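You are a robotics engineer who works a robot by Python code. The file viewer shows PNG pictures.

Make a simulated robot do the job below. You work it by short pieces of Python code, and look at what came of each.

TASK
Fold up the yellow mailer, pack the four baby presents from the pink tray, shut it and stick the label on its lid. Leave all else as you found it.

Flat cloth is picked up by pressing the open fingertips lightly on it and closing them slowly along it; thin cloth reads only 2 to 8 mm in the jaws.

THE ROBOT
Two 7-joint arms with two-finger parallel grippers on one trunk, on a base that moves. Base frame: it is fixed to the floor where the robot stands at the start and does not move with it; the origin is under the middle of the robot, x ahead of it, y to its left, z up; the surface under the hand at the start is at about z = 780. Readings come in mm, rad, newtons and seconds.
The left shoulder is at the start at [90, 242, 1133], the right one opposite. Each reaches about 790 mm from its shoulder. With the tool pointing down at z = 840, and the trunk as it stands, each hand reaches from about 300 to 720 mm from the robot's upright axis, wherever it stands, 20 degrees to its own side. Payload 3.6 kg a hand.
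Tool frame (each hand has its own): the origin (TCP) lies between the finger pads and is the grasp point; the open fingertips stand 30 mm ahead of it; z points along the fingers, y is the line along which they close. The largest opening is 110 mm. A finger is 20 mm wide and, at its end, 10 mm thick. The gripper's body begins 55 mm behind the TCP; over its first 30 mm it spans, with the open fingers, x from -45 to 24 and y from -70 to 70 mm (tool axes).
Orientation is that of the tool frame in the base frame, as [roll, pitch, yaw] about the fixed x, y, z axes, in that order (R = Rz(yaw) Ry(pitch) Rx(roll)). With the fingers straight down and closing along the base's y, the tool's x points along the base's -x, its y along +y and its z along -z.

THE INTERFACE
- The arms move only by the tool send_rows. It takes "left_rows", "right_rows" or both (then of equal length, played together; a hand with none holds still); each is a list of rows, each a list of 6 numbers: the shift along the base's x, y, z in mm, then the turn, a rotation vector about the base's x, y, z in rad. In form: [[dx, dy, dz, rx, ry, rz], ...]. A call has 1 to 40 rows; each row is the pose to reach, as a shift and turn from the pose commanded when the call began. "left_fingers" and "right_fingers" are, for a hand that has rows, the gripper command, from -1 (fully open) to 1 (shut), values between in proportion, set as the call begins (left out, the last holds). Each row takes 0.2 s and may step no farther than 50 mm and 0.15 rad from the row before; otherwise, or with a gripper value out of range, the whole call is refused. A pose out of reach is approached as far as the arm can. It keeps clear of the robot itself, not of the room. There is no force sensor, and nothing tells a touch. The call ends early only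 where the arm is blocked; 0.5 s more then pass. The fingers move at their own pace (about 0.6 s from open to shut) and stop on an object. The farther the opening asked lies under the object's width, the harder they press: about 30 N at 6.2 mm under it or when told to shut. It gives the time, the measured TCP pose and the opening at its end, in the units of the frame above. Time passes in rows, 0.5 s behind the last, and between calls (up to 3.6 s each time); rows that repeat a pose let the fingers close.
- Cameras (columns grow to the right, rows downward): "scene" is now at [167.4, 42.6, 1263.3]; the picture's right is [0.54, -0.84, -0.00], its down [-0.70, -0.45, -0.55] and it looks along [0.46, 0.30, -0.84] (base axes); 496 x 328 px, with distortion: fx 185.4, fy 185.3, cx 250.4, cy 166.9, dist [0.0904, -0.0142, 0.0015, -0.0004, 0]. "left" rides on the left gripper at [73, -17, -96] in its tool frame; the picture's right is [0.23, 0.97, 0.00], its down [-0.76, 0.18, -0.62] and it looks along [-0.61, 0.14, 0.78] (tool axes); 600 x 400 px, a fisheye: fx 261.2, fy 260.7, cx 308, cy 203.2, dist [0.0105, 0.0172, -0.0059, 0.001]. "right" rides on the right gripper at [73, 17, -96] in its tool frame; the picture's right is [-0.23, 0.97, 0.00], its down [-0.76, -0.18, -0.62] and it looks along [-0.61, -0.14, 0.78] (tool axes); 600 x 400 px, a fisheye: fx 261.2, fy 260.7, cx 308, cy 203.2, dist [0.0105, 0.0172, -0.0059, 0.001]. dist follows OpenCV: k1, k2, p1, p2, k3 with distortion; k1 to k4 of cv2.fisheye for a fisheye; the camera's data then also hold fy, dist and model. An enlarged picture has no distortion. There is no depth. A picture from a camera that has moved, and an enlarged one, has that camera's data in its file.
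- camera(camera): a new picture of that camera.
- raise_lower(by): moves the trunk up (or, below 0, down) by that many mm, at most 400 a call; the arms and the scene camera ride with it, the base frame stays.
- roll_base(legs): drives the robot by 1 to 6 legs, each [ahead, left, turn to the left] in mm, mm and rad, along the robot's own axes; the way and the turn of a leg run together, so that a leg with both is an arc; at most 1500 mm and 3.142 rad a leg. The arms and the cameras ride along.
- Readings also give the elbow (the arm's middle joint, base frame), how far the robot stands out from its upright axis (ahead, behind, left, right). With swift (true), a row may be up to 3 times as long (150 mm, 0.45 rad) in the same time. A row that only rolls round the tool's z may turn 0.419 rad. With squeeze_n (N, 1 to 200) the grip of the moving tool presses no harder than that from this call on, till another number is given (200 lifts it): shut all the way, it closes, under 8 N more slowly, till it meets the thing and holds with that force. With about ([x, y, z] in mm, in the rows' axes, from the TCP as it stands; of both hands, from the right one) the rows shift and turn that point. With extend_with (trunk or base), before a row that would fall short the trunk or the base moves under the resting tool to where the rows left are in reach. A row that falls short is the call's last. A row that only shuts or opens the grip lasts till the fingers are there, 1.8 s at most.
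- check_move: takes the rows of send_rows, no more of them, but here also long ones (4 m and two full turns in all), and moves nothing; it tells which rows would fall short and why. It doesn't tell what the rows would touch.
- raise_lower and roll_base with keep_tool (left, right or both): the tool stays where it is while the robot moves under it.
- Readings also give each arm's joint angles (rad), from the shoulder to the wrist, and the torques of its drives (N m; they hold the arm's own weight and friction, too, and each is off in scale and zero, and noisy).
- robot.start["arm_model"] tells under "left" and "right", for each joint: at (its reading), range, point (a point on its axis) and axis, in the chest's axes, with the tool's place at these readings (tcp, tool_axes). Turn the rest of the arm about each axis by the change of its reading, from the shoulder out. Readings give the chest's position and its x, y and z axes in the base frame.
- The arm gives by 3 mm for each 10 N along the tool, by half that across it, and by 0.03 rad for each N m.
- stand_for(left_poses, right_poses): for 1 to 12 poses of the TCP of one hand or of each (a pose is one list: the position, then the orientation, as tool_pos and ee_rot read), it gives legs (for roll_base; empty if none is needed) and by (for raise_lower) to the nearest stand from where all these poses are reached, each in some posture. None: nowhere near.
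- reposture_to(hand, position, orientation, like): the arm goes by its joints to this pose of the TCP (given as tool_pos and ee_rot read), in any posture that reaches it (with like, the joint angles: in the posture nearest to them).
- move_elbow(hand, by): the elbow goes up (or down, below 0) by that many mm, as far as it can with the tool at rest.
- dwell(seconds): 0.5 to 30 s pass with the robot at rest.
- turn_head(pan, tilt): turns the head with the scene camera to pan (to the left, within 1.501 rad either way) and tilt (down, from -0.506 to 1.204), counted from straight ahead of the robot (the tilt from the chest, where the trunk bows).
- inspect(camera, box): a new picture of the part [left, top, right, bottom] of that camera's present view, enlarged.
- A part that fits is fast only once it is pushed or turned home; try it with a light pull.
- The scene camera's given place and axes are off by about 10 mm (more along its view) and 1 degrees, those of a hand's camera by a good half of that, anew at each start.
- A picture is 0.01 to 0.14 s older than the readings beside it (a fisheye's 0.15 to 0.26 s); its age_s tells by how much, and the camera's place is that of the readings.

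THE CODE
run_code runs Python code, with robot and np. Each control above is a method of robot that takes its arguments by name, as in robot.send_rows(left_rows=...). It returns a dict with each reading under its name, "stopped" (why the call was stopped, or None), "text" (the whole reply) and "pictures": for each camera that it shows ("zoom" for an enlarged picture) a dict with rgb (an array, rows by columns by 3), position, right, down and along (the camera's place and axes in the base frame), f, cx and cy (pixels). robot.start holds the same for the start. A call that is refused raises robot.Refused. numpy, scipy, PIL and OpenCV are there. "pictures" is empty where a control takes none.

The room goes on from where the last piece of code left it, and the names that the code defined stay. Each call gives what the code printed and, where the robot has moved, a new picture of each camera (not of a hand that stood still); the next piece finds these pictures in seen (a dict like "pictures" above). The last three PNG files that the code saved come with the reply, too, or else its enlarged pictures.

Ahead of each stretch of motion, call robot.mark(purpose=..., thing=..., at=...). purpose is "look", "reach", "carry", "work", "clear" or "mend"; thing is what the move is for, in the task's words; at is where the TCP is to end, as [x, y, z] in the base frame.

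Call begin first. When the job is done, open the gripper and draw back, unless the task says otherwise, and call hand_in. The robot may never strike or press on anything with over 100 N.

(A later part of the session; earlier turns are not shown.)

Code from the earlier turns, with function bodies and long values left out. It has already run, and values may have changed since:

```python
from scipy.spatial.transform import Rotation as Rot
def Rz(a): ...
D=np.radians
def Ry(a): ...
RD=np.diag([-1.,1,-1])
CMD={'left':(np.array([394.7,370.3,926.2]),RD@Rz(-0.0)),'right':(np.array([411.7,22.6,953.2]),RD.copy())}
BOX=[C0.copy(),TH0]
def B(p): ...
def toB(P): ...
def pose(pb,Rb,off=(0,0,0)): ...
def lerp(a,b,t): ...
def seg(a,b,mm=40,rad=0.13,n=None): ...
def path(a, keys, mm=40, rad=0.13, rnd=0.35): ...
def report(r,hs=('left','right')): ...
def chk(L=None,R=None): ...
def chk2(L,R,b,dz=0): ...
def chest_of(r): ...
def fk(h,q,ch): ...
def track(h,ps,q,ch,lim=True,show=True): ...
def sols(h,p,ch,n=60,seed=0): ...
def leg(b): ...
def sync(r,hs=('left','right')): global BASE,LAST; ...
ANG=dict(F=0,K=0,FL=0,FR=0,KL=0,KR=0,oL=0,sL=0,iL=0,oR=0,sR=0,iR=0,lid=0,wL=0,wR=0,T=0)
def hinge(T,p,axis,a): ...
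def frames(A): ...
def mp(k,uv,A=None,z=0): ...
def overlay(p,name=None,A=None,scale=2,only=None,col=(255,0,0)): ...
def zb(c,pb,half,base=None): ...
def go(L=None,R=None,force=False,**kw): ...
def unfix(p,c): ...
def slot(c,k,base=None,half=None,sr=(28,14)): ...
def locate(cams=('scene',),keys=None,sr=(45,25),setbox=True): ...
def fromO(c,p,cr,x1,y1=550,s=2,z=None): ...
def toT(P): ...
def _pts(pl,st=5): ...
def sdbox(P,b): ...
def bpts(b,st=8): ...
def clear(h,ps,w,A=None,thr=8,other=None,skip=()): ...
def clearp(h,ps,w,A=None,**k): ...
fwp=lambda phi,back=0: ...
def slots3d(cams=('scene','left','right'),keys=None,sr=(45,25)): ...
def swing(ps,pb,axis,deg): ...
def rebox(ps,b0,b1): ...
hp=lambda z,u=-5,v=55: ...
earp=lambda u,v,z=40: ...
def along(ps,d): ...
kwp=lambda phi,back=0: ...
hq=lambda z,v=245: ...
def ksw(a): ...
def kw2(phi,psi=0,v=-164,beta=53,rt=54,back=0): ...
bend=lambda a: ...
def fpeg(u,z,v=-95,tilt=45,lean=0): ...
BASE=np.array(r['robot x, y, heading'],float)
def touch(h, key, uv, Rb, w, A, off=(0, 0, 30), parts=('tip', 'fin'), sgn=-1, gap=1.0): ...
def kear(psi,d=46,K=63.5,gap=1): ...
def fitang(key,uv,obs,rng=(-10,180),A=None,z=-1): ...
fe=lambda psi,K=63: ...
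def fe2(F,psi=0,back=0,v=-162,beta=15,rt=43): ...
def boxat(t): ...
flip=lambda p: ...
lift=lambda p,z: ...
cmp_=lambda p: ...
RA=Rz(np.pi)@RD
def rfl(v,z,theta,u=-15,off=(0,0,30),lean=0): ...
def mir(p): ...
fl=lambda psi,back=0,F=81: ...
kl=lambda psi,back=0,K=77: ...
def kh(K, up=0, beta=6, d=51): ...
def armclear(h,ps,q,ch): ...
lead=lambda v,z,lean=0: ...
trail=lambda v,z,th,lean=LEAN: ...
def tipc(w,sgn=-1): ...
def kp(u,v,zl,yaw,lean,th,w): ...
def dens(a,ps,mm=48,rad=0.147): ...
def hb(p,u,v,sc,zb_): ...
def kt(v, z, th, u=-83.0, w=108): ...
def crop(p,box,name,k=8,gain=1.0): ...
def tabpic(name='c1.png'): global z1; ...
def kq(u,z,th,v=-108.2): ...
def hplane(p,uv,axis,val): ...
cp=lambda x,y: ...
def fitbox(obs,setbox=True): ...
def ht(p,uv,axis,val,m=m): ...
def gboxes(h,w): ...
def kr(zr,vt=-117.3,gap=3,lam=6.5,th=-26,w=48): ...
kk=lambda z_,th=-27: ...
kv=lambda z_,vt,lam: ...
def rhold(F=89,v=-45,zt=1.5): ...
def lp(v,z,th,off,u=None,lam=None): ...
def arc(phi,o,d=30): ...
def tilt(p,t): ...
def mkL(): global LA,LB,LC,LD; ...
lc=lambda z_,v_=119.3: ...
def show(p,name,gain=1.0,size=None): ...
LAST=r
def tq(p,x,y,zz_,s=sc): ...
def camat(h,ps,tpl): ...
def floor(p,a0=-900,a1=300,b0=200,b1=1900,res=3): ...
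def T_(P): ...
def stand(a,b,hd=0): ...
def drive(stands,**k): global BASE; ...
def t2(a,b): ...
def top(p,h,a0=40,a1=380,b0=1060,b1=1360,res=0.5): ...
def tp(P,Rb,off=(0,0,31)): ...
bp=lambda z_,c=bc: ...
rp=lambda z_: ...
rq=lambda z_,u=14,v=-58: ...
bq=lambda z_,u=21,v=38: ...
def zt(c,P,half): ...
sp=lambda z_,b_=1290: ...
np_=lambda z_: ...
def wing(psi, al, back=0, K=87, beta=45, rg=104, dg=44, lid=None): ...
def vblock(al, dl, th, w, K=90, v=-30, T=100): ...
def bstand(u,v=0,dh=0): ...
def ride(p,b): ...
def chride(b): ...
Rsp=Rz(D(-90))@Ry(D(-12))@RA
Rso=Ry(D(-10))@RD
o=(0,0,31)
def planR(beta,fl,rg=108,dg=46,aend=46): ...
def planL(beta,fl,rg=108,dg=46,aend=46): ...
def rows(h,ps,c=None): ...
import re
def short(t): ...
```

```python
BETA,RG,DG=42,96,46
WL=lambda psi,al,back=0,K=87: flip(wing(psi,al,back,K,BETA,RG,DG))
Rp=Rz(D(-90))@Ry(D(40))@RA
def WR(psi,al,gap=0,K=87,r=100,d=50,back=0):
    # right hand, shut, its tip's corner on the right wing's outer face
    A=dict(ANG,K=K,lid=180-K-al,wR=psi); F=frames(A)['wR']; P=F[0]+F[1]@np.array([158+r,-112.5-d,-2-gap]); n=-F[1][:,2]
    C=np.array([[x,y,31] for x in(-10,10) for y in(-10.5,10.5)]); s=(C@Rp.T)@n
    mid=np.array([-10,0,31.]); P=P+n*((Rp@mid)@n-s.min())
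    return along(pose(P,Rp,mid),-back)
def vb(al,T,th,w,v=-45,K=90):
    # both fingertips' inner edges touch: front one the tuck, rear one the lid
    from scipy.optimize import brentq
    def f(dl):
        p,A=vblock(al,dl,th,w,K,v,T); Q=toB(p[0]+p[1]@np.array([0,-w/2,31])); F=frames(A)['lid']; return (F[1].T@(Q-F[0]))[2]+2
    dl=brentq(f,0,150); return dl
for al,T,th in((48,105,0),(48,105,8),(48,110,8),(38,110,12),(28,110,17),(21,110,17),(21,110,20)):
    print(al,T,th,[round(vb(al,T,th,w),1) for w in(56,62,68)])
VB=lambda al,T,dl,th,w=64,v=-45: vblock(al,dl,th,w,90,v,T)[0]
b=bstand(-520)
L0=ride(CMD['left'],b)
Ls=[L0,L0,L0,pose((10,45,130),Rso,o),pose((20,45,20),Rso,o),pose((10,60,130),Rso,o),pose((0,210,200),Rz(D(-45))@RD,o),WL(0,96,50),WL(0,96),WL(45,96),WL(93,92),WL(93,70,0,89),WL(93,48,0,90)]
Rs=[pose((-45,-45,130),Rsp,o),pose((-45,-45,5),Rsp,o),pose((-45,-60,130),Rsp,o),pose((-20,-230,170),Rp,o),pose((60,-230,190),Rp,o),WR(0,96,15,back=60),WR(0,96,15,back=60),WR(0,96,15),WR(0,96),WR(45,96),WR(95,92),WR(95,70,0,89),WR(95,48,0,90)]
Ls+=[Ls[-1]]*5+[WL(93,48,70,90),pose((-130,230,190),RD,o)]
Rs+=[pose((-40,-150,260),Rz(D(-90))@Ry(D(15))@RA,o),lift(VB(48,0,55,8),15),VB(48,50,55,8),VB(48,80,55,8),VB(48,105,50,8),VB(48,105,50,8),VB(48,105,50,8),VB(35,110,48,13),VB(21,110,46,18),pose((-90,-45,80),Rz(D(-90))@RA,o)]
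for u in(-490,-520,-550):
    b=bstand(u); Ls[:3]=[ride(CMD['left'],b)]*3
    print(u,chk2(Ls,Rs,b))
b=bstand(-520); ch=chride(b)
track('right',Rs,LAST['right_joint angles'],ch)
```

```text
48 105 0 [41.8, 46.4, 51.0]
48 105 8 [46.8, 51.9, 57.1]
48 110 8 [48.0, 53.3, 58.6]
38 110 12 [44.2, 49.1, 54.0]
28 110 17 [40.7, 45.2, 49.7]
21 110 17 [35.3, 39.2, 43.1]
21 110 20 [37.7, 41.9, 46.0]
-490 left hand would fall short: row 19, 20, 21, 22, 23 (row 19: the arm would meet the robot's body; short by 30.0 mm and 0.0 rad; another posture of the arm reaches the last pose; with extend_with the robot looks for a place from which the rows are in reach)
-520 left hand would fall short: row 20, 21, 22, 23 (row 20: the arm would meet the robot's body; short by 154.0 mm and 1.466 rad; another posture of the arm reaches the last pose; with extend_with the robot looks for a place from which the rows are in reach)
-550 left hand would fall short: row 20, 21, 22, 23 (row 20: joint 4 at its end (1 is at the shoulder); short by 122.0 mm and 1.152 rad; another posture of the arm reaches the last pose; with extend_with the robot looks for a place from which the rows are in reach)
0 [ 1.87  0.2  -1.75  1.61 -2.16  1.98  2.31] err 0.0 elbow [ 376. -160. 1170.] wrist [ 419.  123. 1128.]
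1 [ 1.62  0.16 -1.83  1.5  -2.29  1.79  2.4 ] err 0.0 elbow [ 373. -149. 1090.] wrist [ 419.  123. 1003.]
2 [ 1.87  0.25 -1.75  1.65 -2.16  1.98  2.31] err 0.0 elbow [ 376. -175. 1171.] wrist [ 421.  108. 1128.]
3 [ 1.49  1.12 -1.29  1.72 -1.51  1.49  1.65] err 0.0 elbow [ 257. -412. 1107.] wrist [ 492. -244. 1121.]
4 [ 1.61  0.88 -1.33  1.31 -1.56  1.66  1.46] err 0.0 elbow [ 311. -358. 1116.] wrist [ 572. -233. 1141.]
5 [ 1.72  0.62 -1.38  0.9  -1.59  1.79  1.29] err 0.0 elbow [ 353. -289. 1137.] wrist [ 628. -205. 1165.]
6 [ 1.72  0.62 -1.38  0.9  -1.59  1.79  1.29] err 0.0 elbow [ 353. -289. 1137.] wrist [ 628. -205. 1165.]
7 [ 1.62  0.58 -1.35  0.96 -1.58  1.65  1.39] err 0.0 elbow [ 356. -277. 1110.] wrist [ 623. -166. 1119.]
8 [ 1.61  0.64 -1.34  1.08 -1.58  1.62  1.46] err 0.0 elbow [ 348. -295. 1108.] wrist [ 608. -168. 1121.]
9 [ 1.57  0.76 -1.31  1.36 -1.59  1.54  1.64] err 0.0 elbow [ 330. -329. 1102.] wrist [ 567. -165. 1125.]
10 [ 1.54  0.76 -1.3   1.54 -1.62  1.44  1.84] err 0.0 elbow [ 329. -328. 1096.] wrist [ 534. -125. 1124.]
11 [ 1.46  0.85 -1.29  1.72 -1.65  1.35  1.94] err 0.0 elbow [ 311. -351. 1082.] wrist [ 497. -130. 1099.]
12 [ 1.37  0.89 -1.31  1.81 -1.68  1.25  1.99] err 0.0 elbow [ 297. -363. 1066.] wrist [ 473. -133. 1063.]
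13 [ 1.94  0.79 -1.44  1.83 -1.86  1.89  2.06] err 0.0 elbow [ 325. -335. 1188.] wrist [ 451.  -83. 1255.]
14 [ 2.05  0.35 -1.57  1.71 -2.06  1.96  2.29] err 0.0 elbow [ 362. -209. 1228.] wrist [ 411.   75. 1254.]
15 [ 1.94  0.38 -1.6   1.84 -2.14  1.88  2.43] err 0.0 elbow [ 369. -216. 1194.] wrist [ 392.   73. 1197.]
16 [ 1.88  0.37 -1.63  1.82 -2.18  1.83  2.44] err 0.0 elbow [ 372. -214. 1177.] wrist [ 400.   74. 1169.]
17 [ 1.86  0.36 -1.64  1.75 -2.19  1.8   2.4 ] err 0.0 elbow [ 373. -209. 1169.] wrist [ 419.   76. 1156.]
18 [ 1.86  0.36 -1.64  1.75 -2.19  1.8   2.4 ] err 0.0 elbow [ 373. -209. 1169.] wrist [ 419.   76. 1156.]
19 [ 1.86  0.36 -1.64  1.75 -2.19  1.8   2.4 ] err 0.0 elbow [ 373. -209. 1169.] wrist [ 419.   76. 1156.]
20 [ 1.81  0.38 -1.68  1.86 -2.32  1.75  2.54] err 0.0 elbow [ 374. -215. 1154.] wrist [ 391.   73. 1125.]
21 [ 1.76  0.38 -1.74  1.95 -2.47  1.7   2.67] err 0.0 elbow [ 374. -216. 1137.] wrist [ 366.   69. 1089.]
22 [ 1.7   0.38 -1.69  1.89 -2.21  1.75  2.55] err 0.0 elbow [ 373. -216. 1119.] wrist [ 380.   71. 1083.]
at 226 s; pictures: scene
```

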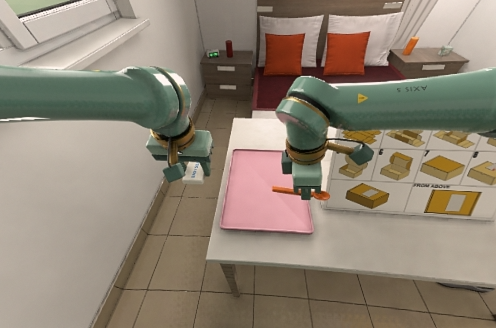

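```python
b=bstand(-528)
robot.mark(purpose='carry',thing='baby presents (soap and spoon) to the mailer',at=[float(x) for x in ride(CMD['right'],b)[0]])
r=drive([b]); report(r)
print('base in box frame',toB(np.r_[BASE[:2],0]).round(),np.degrees(BASE[2]-BOX[1]).round(1))
p=zb('scene',(10,0,80),110); overlay(p,'a.png',scale=1.5); print(p['rgb'].shape)
```

```text
legs [[10.82, -983.43, -0.06]] None base T [-390.  230.] -4.6
left tcpB [-52.2 165.  163.5] errB [0. 0. 0.] rot [0. 0. 0.] w 46.9 q [ 1.87  0.78 -1.73  2.05  1.95 -1.7   1.84] elb [ 208.  529. 1163.]
right tcpB [-77.7 -94.7 151.4] errB [0. 0. 0.] rot [0. 0. 0.] w 12.7 q [ 1.85  0.36 -1.74  1.82 -2.19  1.98  2.44] elb [ 372. -223. 1166.]
base in box frame [-532.  -15. -782.] 0.6
(324, 496, 3)
at 232 s; pictures: scene, right, left, a.png
```

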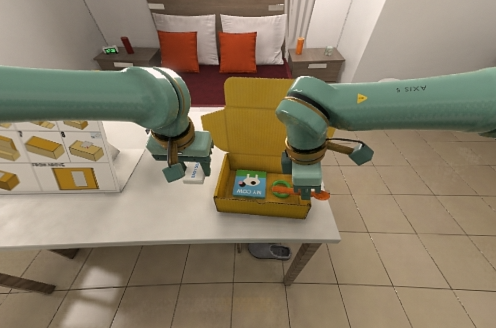

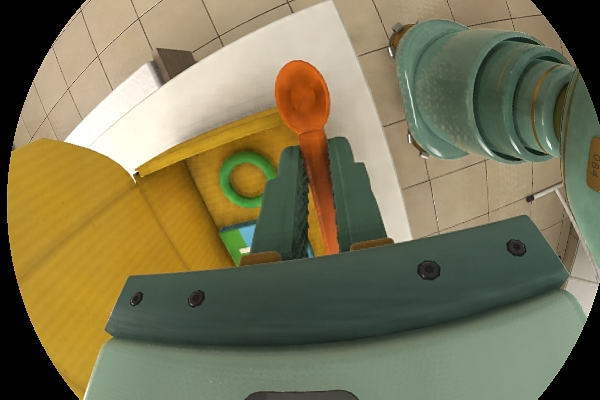

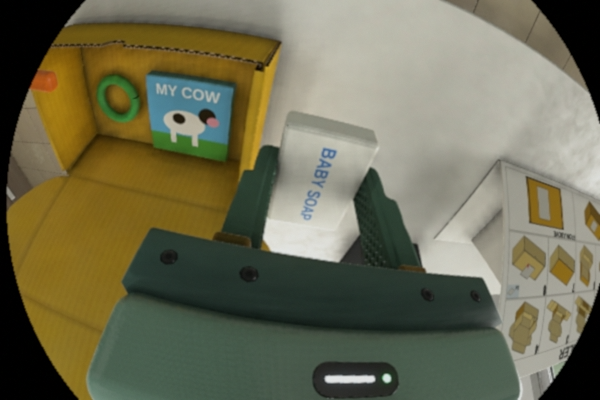

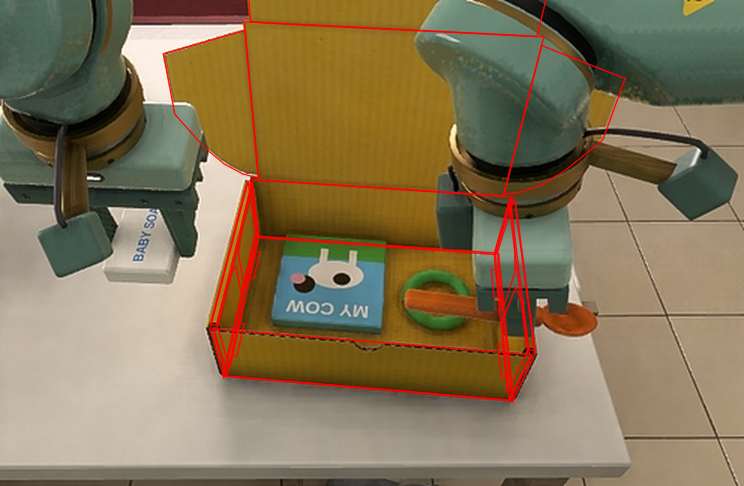

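```python
pl=zb('left',(0,10,40),150); overlay(pl,'a.png',scale=1.6); print(pl['rgb'].shape)
ps=zb('scene',(-10,0,30),62); overlay(ps,'b.png',scale=2,only=('floor','F','K','sL','sR'))
z=robot.inspect(camera='scene',box=[0,110,125,200])['pictures']['zoom']; show(z,'c.png')
```

```text
(600, 600, 3)
at 232 s; pictures: a.png, b.png, c.png
```

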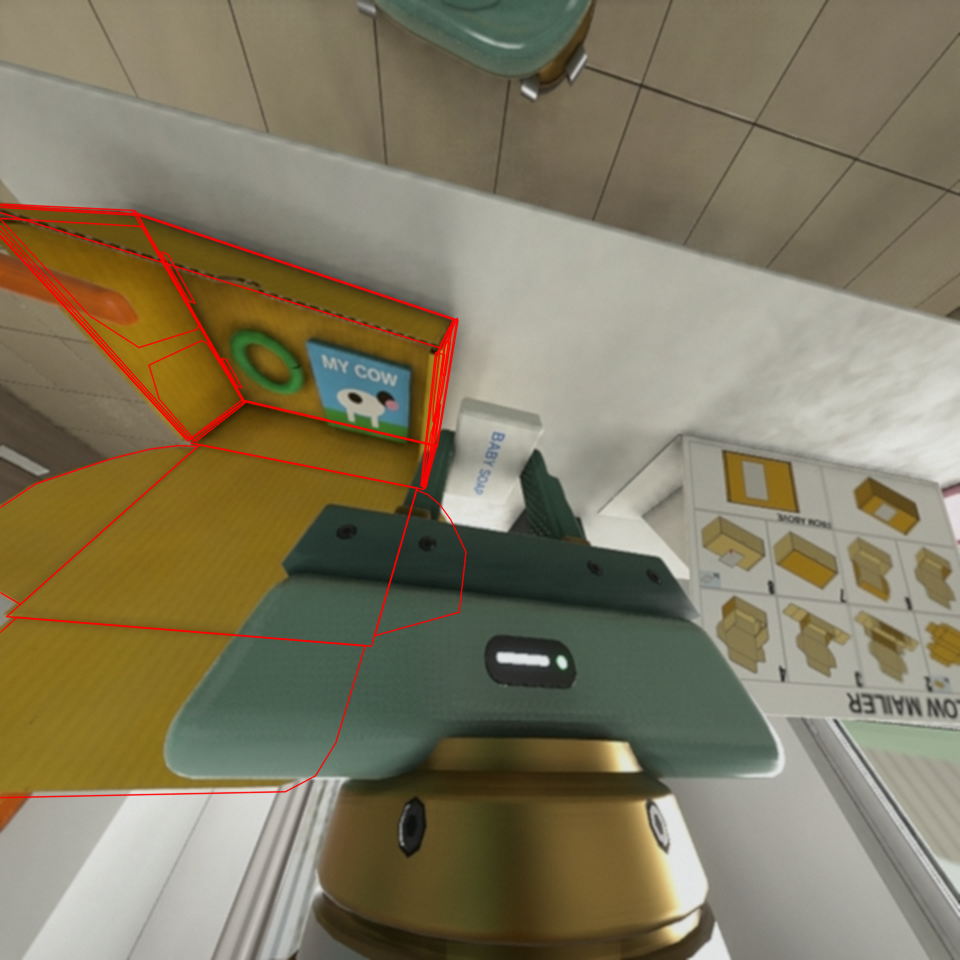

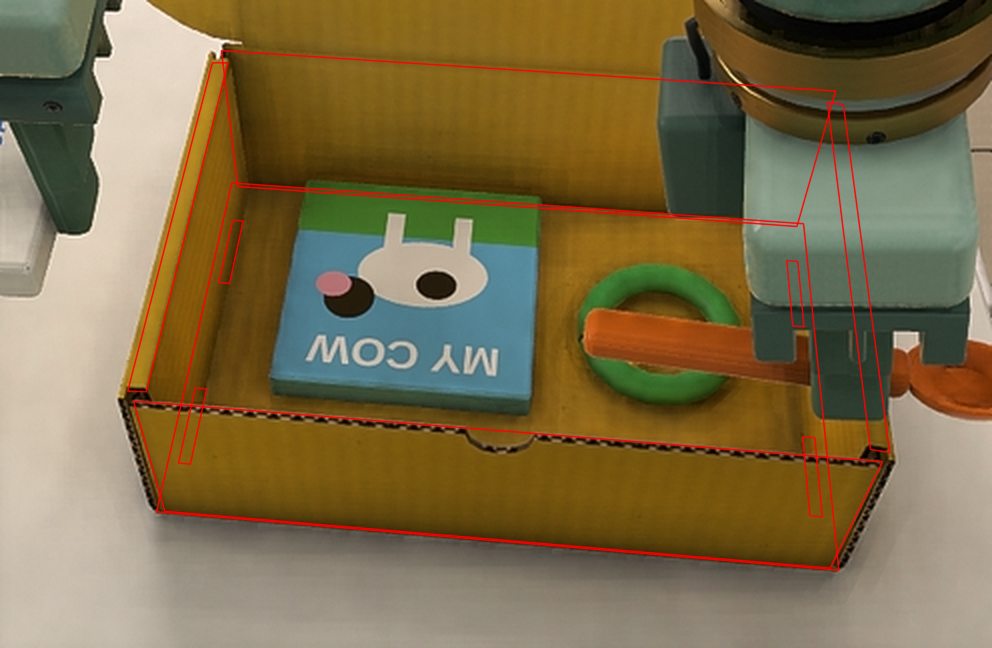

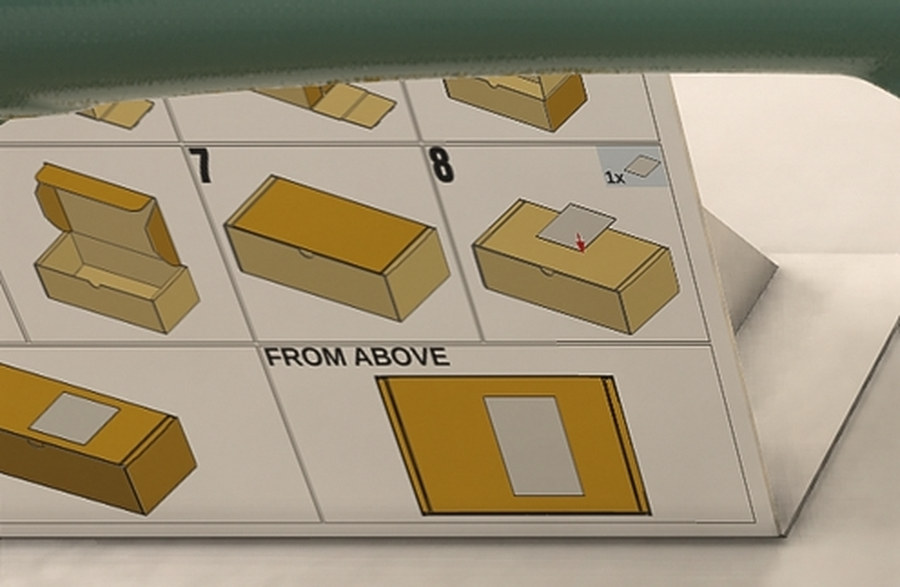

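```python
ps=path(CMD['right'],[pose((-46,-44,102),Rsp,o),pose((-46,-44,14),Rsp,o)],mm=32)+[pose((-46,-44,5.2),Rsp,o)]
clearp('right',ps,22,thr=4,other=(CMD['left'],47),skip=('floor',))
for q in ps: print(toB(q[0]+q[1]@np.array([50,0,31])).round(),end=' ')
robot.mark(purpose='carry',thing='spoon (baby present)',at=[float(x) for x in ps[-1][0]])
r=go(None,ps)
show(zb('scene',(-10,0,30),62),'a.png')
```

```text
5 [('F', 'car+', 3.4)]
[ -66. -125.  123.] [ -51. -101.  112.] [-46. -93.  84.] [-46. -93.  54.] [-46. -93.  24.] [-46. -93.  16.] right tcpB [-46.  -36.7  36.9] errB [0.  0.9 1.4] rot [-0.006 -0.001 -0.004] w 12.7 q [ 1.62  0.11 -1.83  1.45 -2.28  1.8   2.39] elb [ 370. -146. 1093.]
at 233 s; pictures: scene, right, a.png
```

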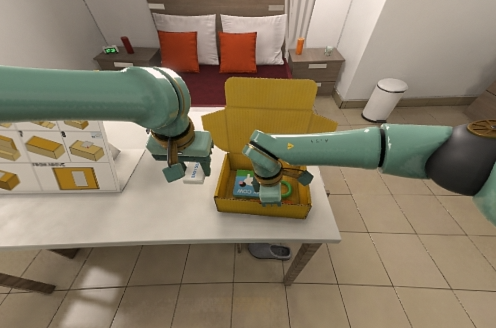

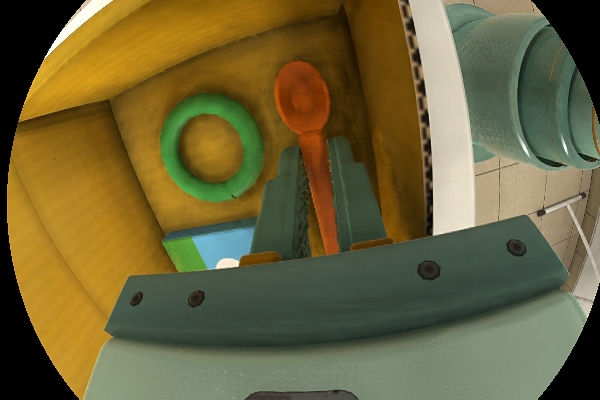

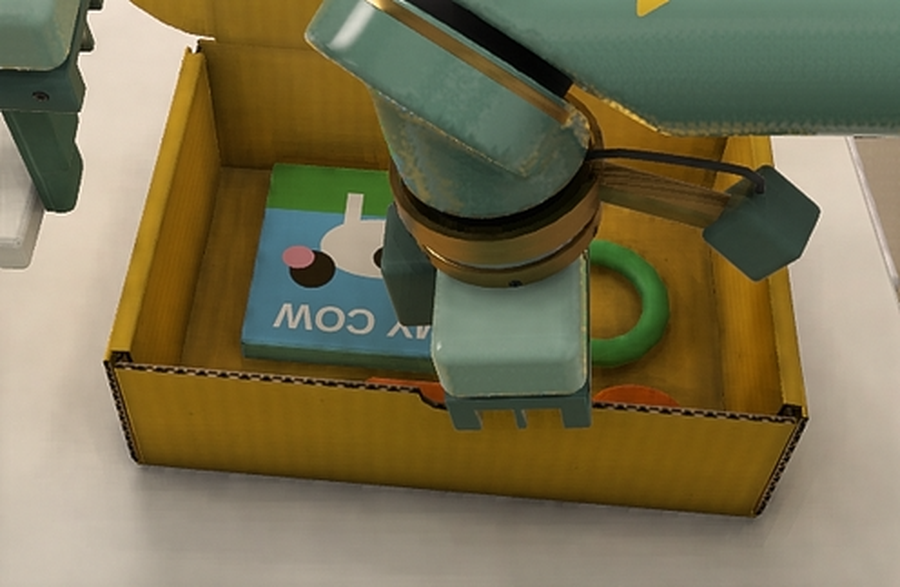

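```python
c=CMD['right']
Rmid=Rz(D(-90))@Ry(D(28))@RA
Rs=[c,c]+path(c,[pose((-46,-46,108),Rsp,o),pose((-5,-215,170),Rmid,o),pose((75,-225,205),Rp,o),WR(0,96,14,back=45)],mm=42,rad=0.14)
Lp=path(CMD['left'],[pose((18,45,112),Rso,o),pose((18,45,28),Rso,o)],mm=32)+[pose((18,45,19.8),Rso,o)]
Ls=[CMD['left']]*(len(Rs)-len(Lp))+Lp
print(len(Rs),len(Lp))
for i,(a,b_) in enumerate(zip(Ls,Rs)):
    print(i,toB(a[0]).round(),toB(b_[0]).round(),clear('left',a,47,other=(b_,22),skip=('floor',)),clear('right',b_,22,skip=('floor',)))
chk(Ls,Rs)
```

```text
13 8
0 [-52. 165. 164.] [-46. -38.  36.] [] [('F', 'car+', 3.4), ('table', 'tip+', 5.1)]
1 [-52. 165. 164.] [-46. -38.  36.] [] [('F', 'car+', 3.4), ('table', 'tip+', 5.1)]
2 [-52. 165. 164.] [-46. -38.  75.] [] [('F', 'fin+', 7.2)]
3 [-52. 165. 164.] [-46. -40. 114.] [] []
4 [-52. 165. 164.] [-41. -63. 144.] [] []
5 [-38. 139. 159.] [-33. -98. 157.] [] []
6 [-24. 112. 154.] [ -26. -134.  168.] [] []
7 [ -9.  86. 150.] [ -18. -170.  179.] [] []
8 [  5.  60. 143.] [ -10. -205.  190.] [] []
9 [ 12.  45. 119.] [  12. -232.  204.] [] []
10 [13. 45. 89.] [  48. -240.  218.] [] []
11 [13. 45. 59.] [  85. -239.  228.] [] []
12 [13. 45. 50.] [ 119. -219.  226.] [] []
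every row is in reach
at 233 s; pictures: scene
```

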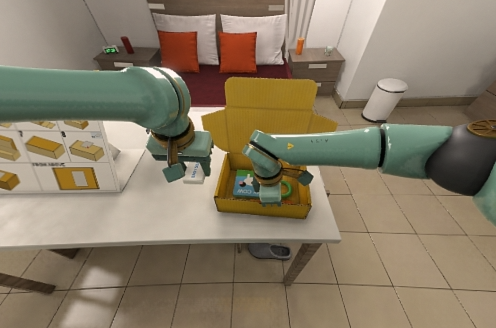

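```python
robot.mark(purpose='carry',thing='soap (baby present)',at=[float(x) for x in Ls[-1][0]])
r=go(Ls,Rs,rw=22)
p=zb('scene',(10,0,80),110); overlay(p,'a.png',scale=1.8)
pr=zb('right',(85,-140,170),120); overlay(pr,'b.png',scale=1.5)
```

```text
left tcpB [12.4 47.3 49. ] errB [-0.2  2.3 -1.3] rot [ 0.005 -0.002  0.007] w 46.9 q [ 1.61  0.32 -1.75  1.53  1.7  -1.53  1.74] elb [ 287.  406. 1092.]
right tcpB [ 116.6 -216.6  228.3] errB [-2.3  2.4  1.9] rot [-0.004 -0.001  0.001] w 21.8 q [ 1.69  0.59 -1.35  0.93 -1.61  1.75  1.36] elb [ 354. -294. 1128.]
at 237 s; pictures: scene, right, left, a.png, b.png
```

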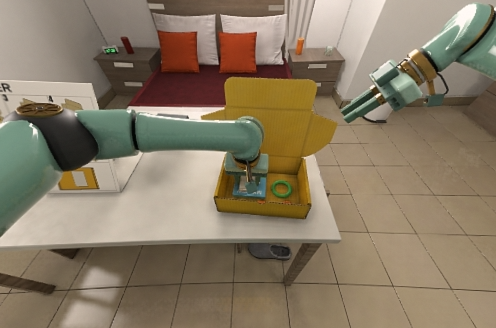

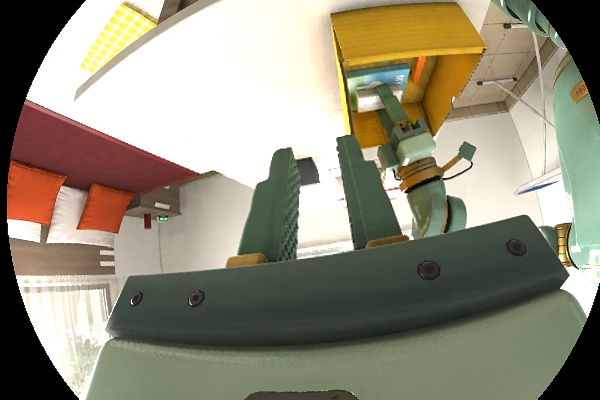

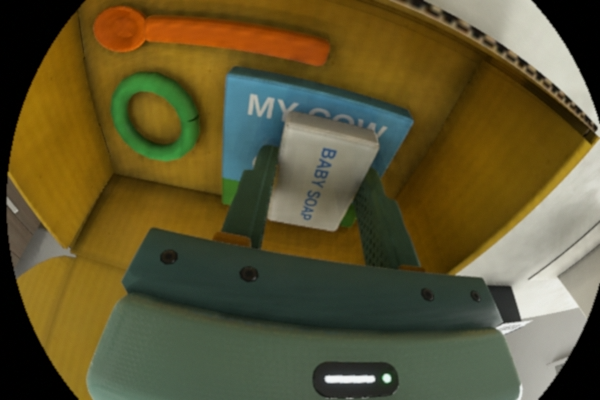

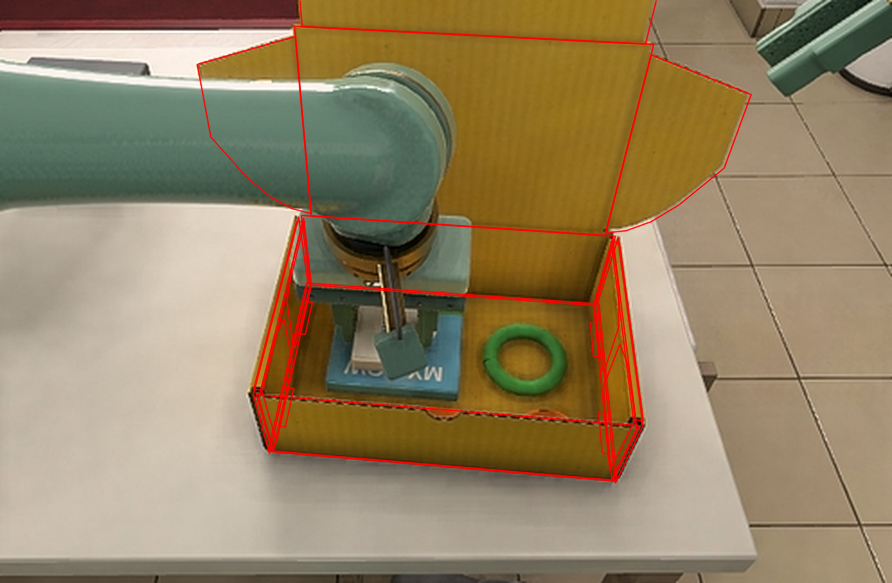

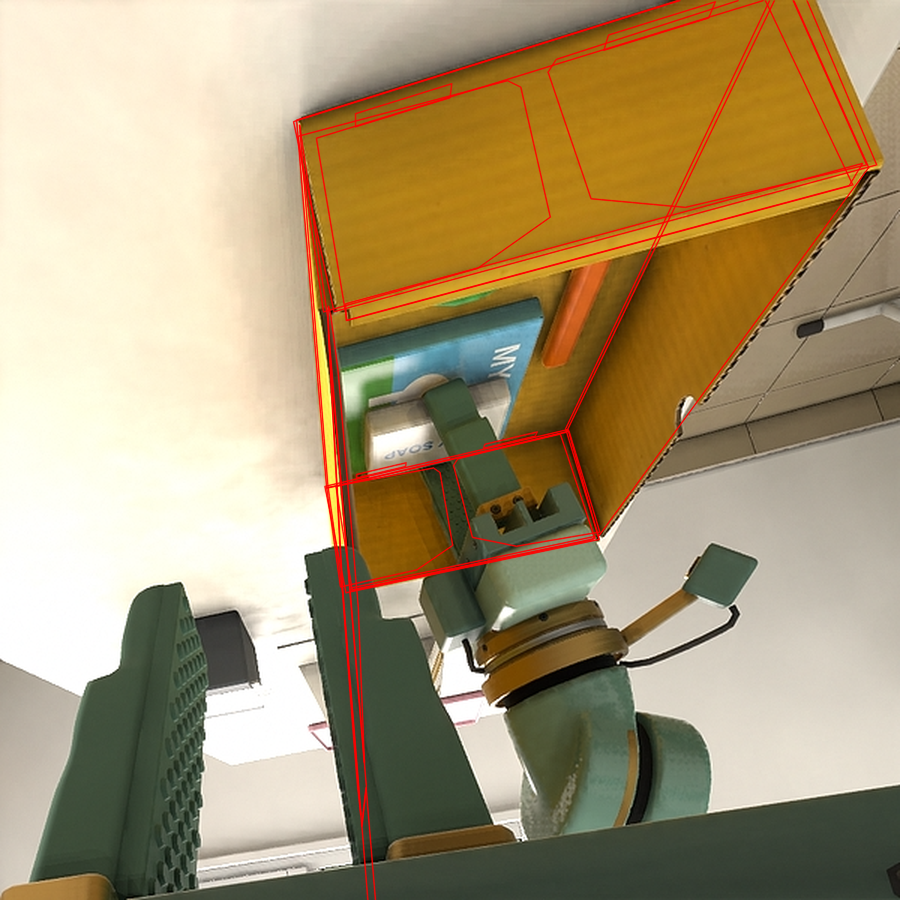

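```python
c=CMD['left']; g=WL(0,96); pre=WL(0,96,62)
Ls=[c,c]+path(c,[pose((16,47,112),Rso,o),(B((0,215,240)),lerp(c,pre,0.8)[1]),(B((45,250,258)),pre[1]),pre,g],mm=42,rad=0.145)
Rq=seg(CMD['right'],WR(0,96,14),mm=20)+[WR(0,96,3)]
Rs=[CMD['right']]*(len(Ls)-len(Rq))+Rq
print(len(Ls))
for i,(a,b_) in enumerate(zip(Ls,Rs)):
    print(i,toB(a[0]).round(),toB(b_[0]).round(),clear('left',a,60,thr=12,skip=('floor',)),clear('right',b_,0,skip=('floor',)))
chk(Ls,Rs); print(armclear('left',Ls,LAST['left_joint angles'],chest_of(LAST)))
```

```text
18
0 [13. 45. 50.] [ 119. -219.  226.] [] []
1 [13. 45. 50.] [ 119. -219.  226.] [] []
2 [12. 46. 91.] [ 119. -219.  226.] [] []
3 [ 11.  50. 132.] [ 119. -219.  226.] [] []
4 [  9.  69. 155.] [ 119. -219.  226.] [] []
5 [  8.  87. 166.] [ 119. -219.  226.] [] []
6 [  7. 105. 176.] [ 119. -219.  226.] [] []
7 [  6. 124. 187.] [ 119. -219.  226.] [] []
8 [  5. 142. 198.] [ 119. -219.  226.] [] []
9 [  3. 160. 208.] [ 119. -219.  226.] [] []
10 [  2. 179. 219.] [ 119. -219.  226.] [] []
11 [  1. 197. 230.] [ 119. -219.  226.] [] []
12 [  5. 215. 240.] [ 119. -219.  226.] [] []
13 [ 20. 230. 248.] [ 119. -219.  226.] [] []
14 [ 43. 244. 255.] [ 119. -209.  215.] [] []
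15 [ 80. 232. 248.] [ 119. -200.  203.] [] []
16 [ 99. 207. 227.] [ 119. -190.  192.] [] [('wR', 'fin+', 7.2)]
17 [ 96. 179. 196.] [ 108. -190.  193.] [] [('wR', 'fin+', -3.4)]
every row is in reach
[281, 281, 289, 296, 294, 290, 287, 283, 276, 265, 250, 232, 212, 189, 166, 154, 150, 153]
at 237 s; pictures: scene
```

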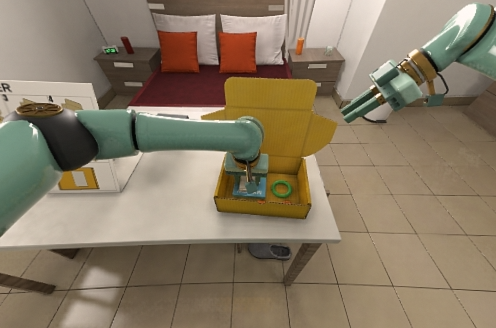

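```python
Rq=seg(CMD['right'],WR(0,96,9),mm=18)
Rs=[CMD['right']]*(len(Ls)-len(Rq))+Rq
robot.mark(purpose='reach',thing='side wings of the mailer lid',at=[float(x) for x in Ls[-1][0]])
r=go(Ls,Rs,lw=60,rw=0)
p=zb('scene',(40,0,130),125); overlay(p,'a.png',scale=1.8)
pl=zb('left',(85,150,170),150); overlay(pl,'b.png',scale=1.5)
```

```text
left tcpB [ 94.3 179.9 194.4] errB [-1.3  0.6 -1.8] rot [ 0.    -0.001  0.004] w 59.9 q [ 1.52  0.58 -1.13  1.    2.53 -1.84 -0.57] elb [ 246.  482. 1091.]
right tcpB [ 113.4 -187.9  196. ] errB [-0.5  2.2  3.5] rot [-0.004  0.     0.002] w 0.0 q [ 1.62  0.57 -1.33  1.   -1.61  1.64  1.44] elb [ 353. -290. 1107.]
at 241 s; pictures: scene, right, left, a.png, b.png
```

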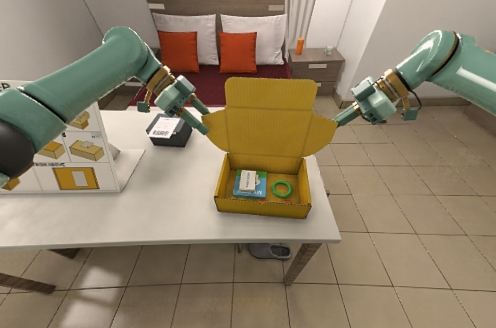

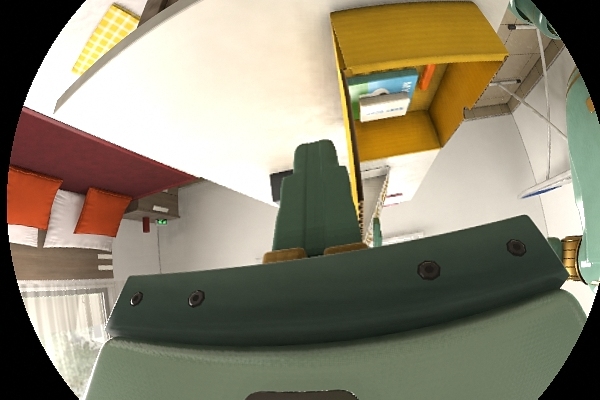

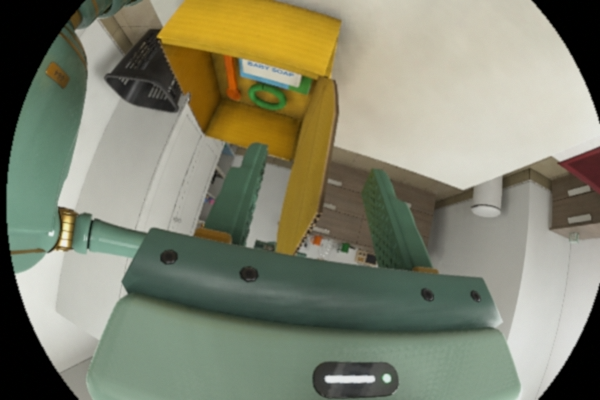

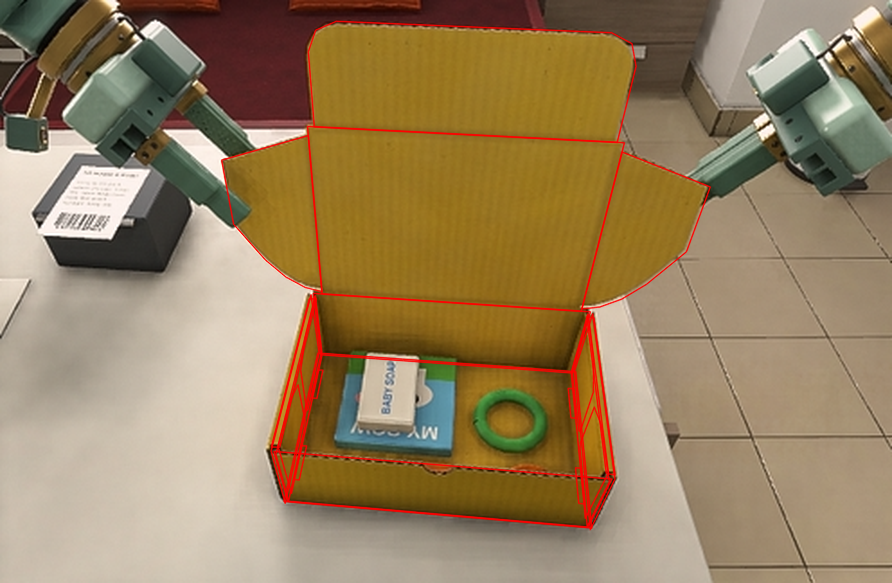

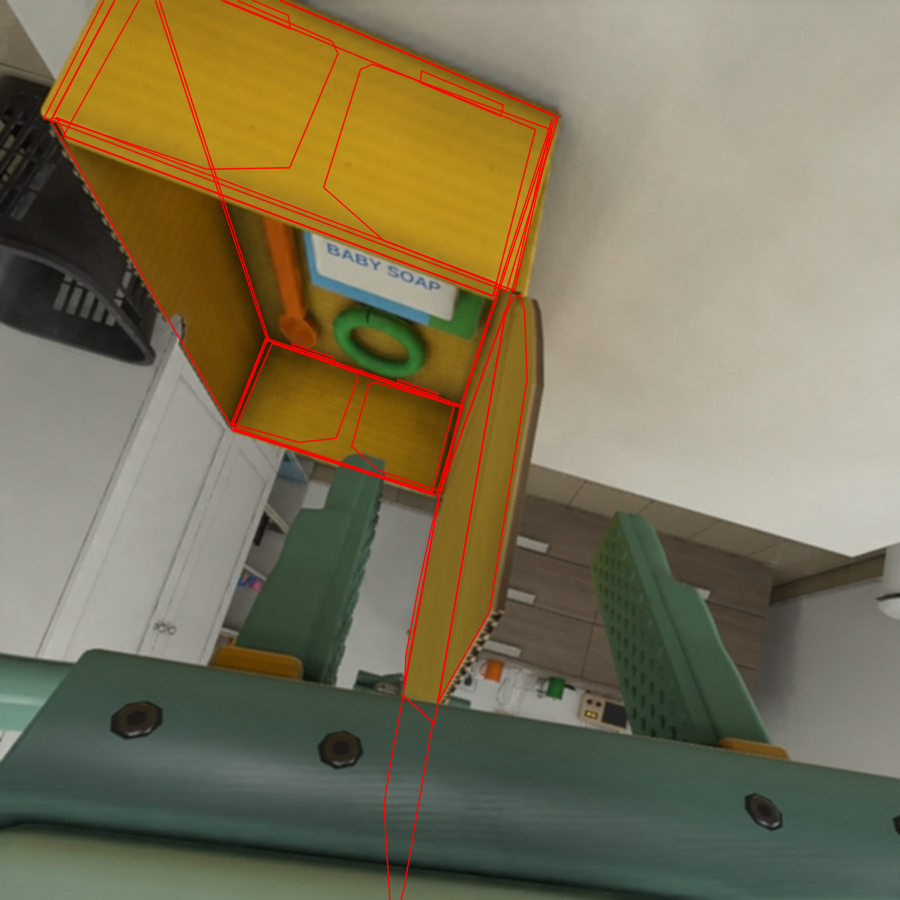

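```python
g=CMD['left']
ts=np.linspace(0,1,13)[1:]
Ls=[g,g,g]+[WL(93*t,96-3*t) for t in ts]
gap=lambda psi: 6*max(0,1-psi/25)
Rs=[CMD['right'],CMD['right'],WR(0,96,6)]+[WR(94*t,96-3*t,gap(94*t)) for t in ts]
As=[ANG]*3+[dict(ANG,lid=180-87-(96-3*t),wL=93*t,wR=-94*t*-1) for t in ts]
for i,(a,b_) in enumerate(zip(Ls,Rs)):
    print(i,toB(a[0]).round(),toB(b_[0]).round(),clear('left',a,3,As[i],thr=10,skip=('wL',)),clear('right',b_,0,As[i],thr=8))
chk(Ls,Rs)
```

```text
0 [ 96. 179. 196.] [ 114. -190.  193.] [] [('wR', 'fin+', 2.2)]
1 [ 96. 179. 196.] [ 114. -190.  193.] [] [('wR', 'fin+', 2.2)]
2 [ 96. 179. 196.] [ 111. -190.  193.] [] [('wR', 'fin+', -0.6)]
3 [ 86. 179. 197.] [ 102. -192.  194.] [] [('wR', 'fin+', 0.0)]
4 [ 77. 177. 198.] [  92. -192.  195.] [] [('wR', 'fin+', 0.4)]
5 [ 68. 174. 199.] [  82. -190.  196.] [] [('wR', 'fin+', 0.5)]
6 [ 59. 170. 199.] [  74. -188.  196.] [] [('wR', 'tip+', 1.7)]
7 [ 51. 165. 200.] [  67. -185.  197.] [] [('wR', 'tip+', 1.7)]
8 [ 44. 158. 200.] [  60. -180.  197.] [] [('wR', 'tip+', 1.3)]
9 [ 38. 151. 201.] [  54. -175.  198.] [] [('wR', 'tip+', 1.2)]
10 [ 33. 144. 201.] [  48. -168.  198.] [] [('wR', 'tip+', 1.2)]
11 [ 28. 136. 201.] [  44. -161.  198.] [] [('wR', 'tip+', 1.3)]
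12 [ 25. 127. 201.] [  41. -153.  198.] [] [('wR', 'tip+', 1.4)]
13 [ 23. 118. 201.] [  39. -145.  198.] [] [('wR', 'tip+', 1.3)]
14 [ 23. 109. 200.] [  38. -138.  198.] [] [('wR', 'tip-', 1.4)]
every row is in reach
at 241 s; pictures: scene
```

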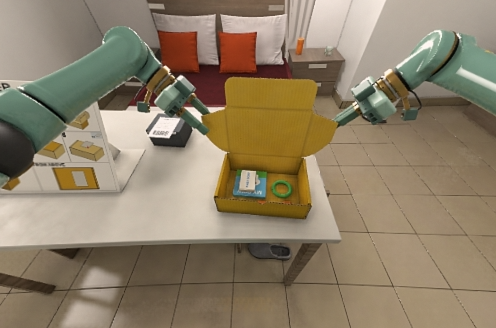

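```python
robot.mark(purpose='work',thing='side wings of the mailer lid',at=[float(x) for x in Ls[-1][0]])
r=go(Ls,Rs,lw=0,squeeze_n=200)
ANG.update(As[-1])
p=zb('scene',(40,0,130),125); overlay(p,'a.png',scale=1.8)
pl=zb('left',(60,112,110),150); overlay(pl,'b.png',scale=1.5)
pr=zb('right',(60,-112,110),130); overlay(pr,'c.png',scale=1.5)
```

```text
left tcpB [ 23.3 111.3 199.4] errB [ 0.5  2.3 -0.8] rot [0.01  0.001 0.002] w 2.2 q [ 1.7   0.6  -1.54  2.03  1.44 -1.87  2.08] elb [ 249.  485. 1126.]
right tcpB [  38.6 -136.5  198.1] errB [0.1 1.8 0.4] rot [-0.004  0.     0.002] w 0.0 q [ 1.54  0.71 -1.28  1.51 -1.66  1.46  1.86] elb [ 336. -328. 1092.]
at 245 s; pictures: scene, right, left, a.png, b.png, c.png
```

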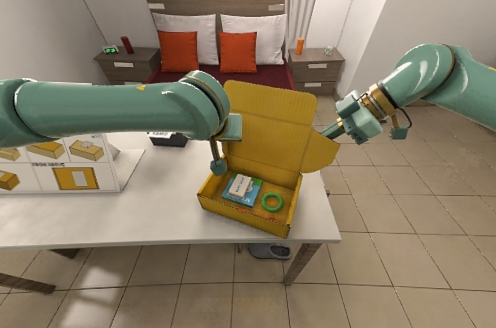

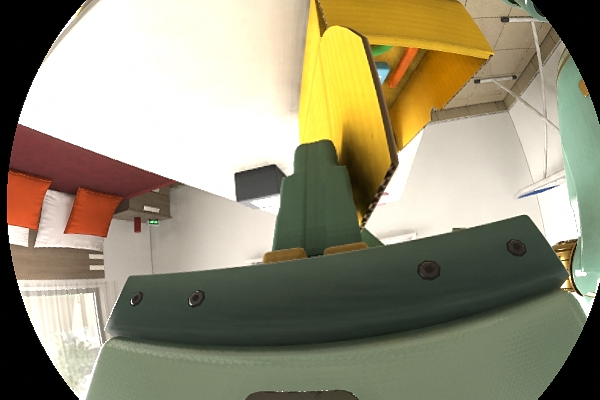

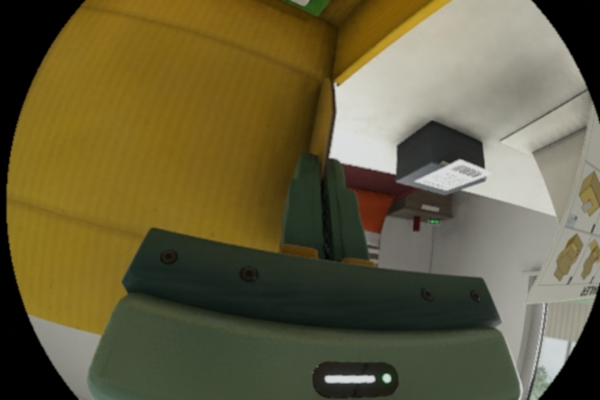

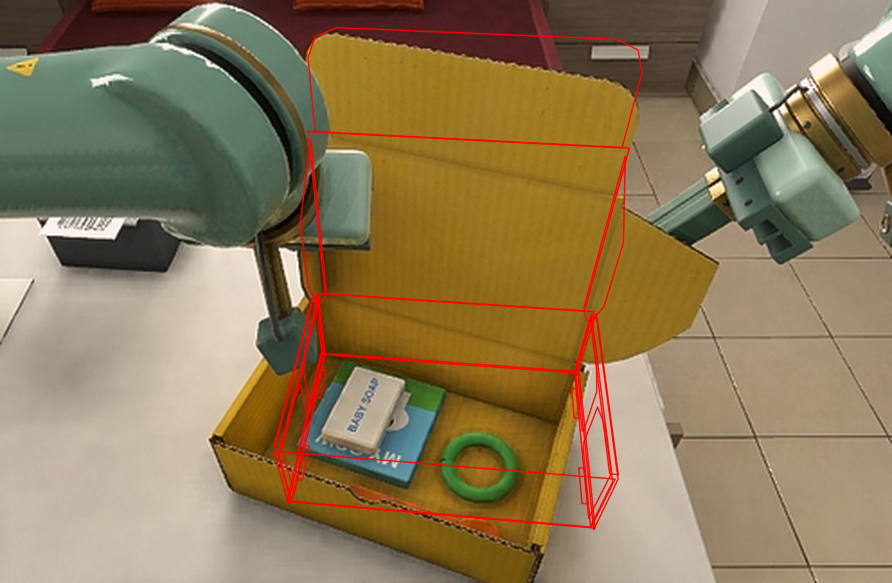

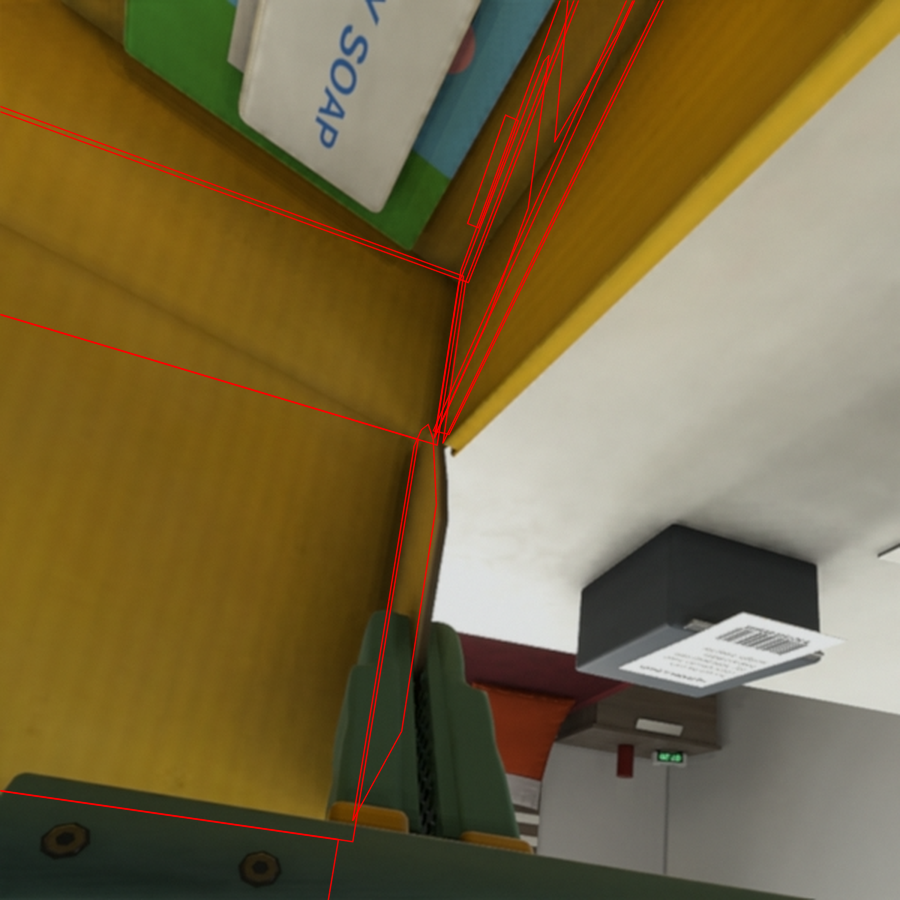

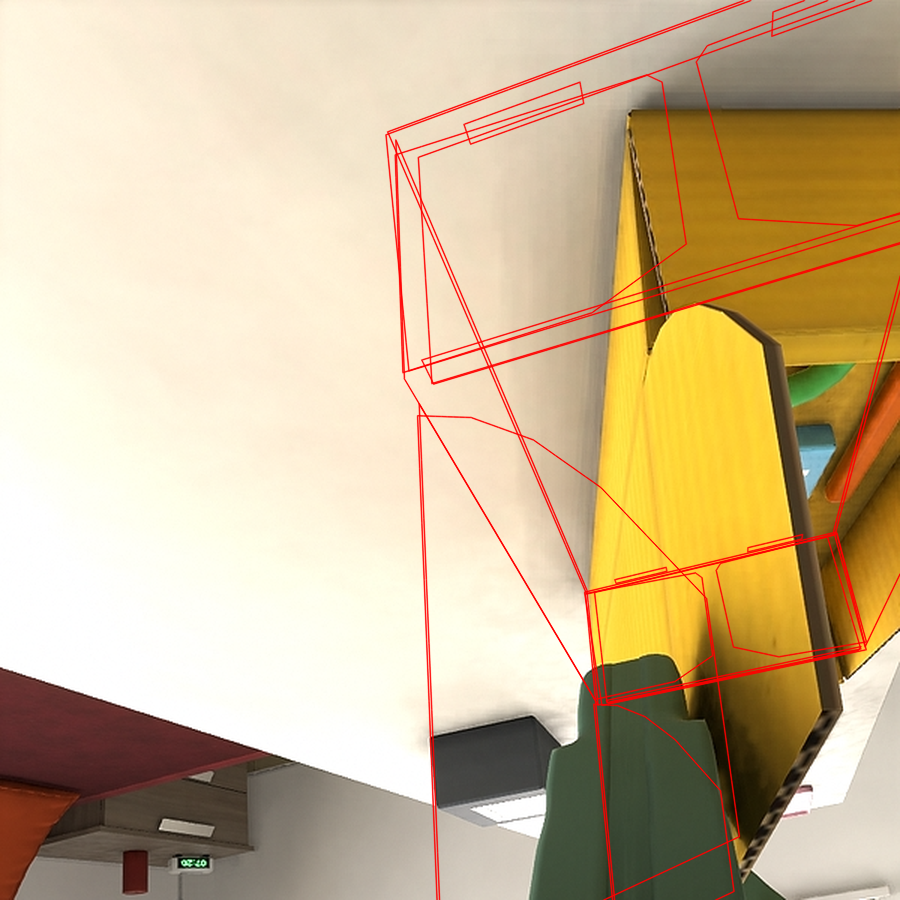

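```python
BOX0=[BOX[0].copy(),BOX[1]]
p=zb('scene',(-25,20,50),75); show(p,'a.png',size=(992,int(2*p['rgb'].shape[0]))); print(p['rgb'].shape)
p2=zb('scene',(40,-60,170),80); show(p2,'b.png',size=(992,int(2*p2['rgb'].shape[0]))); print(p2['rgb'].shape)
```

```text
(324, 496, 3)
(324, 496, 3)
at 245 s; pictures: a.png, b.png
```

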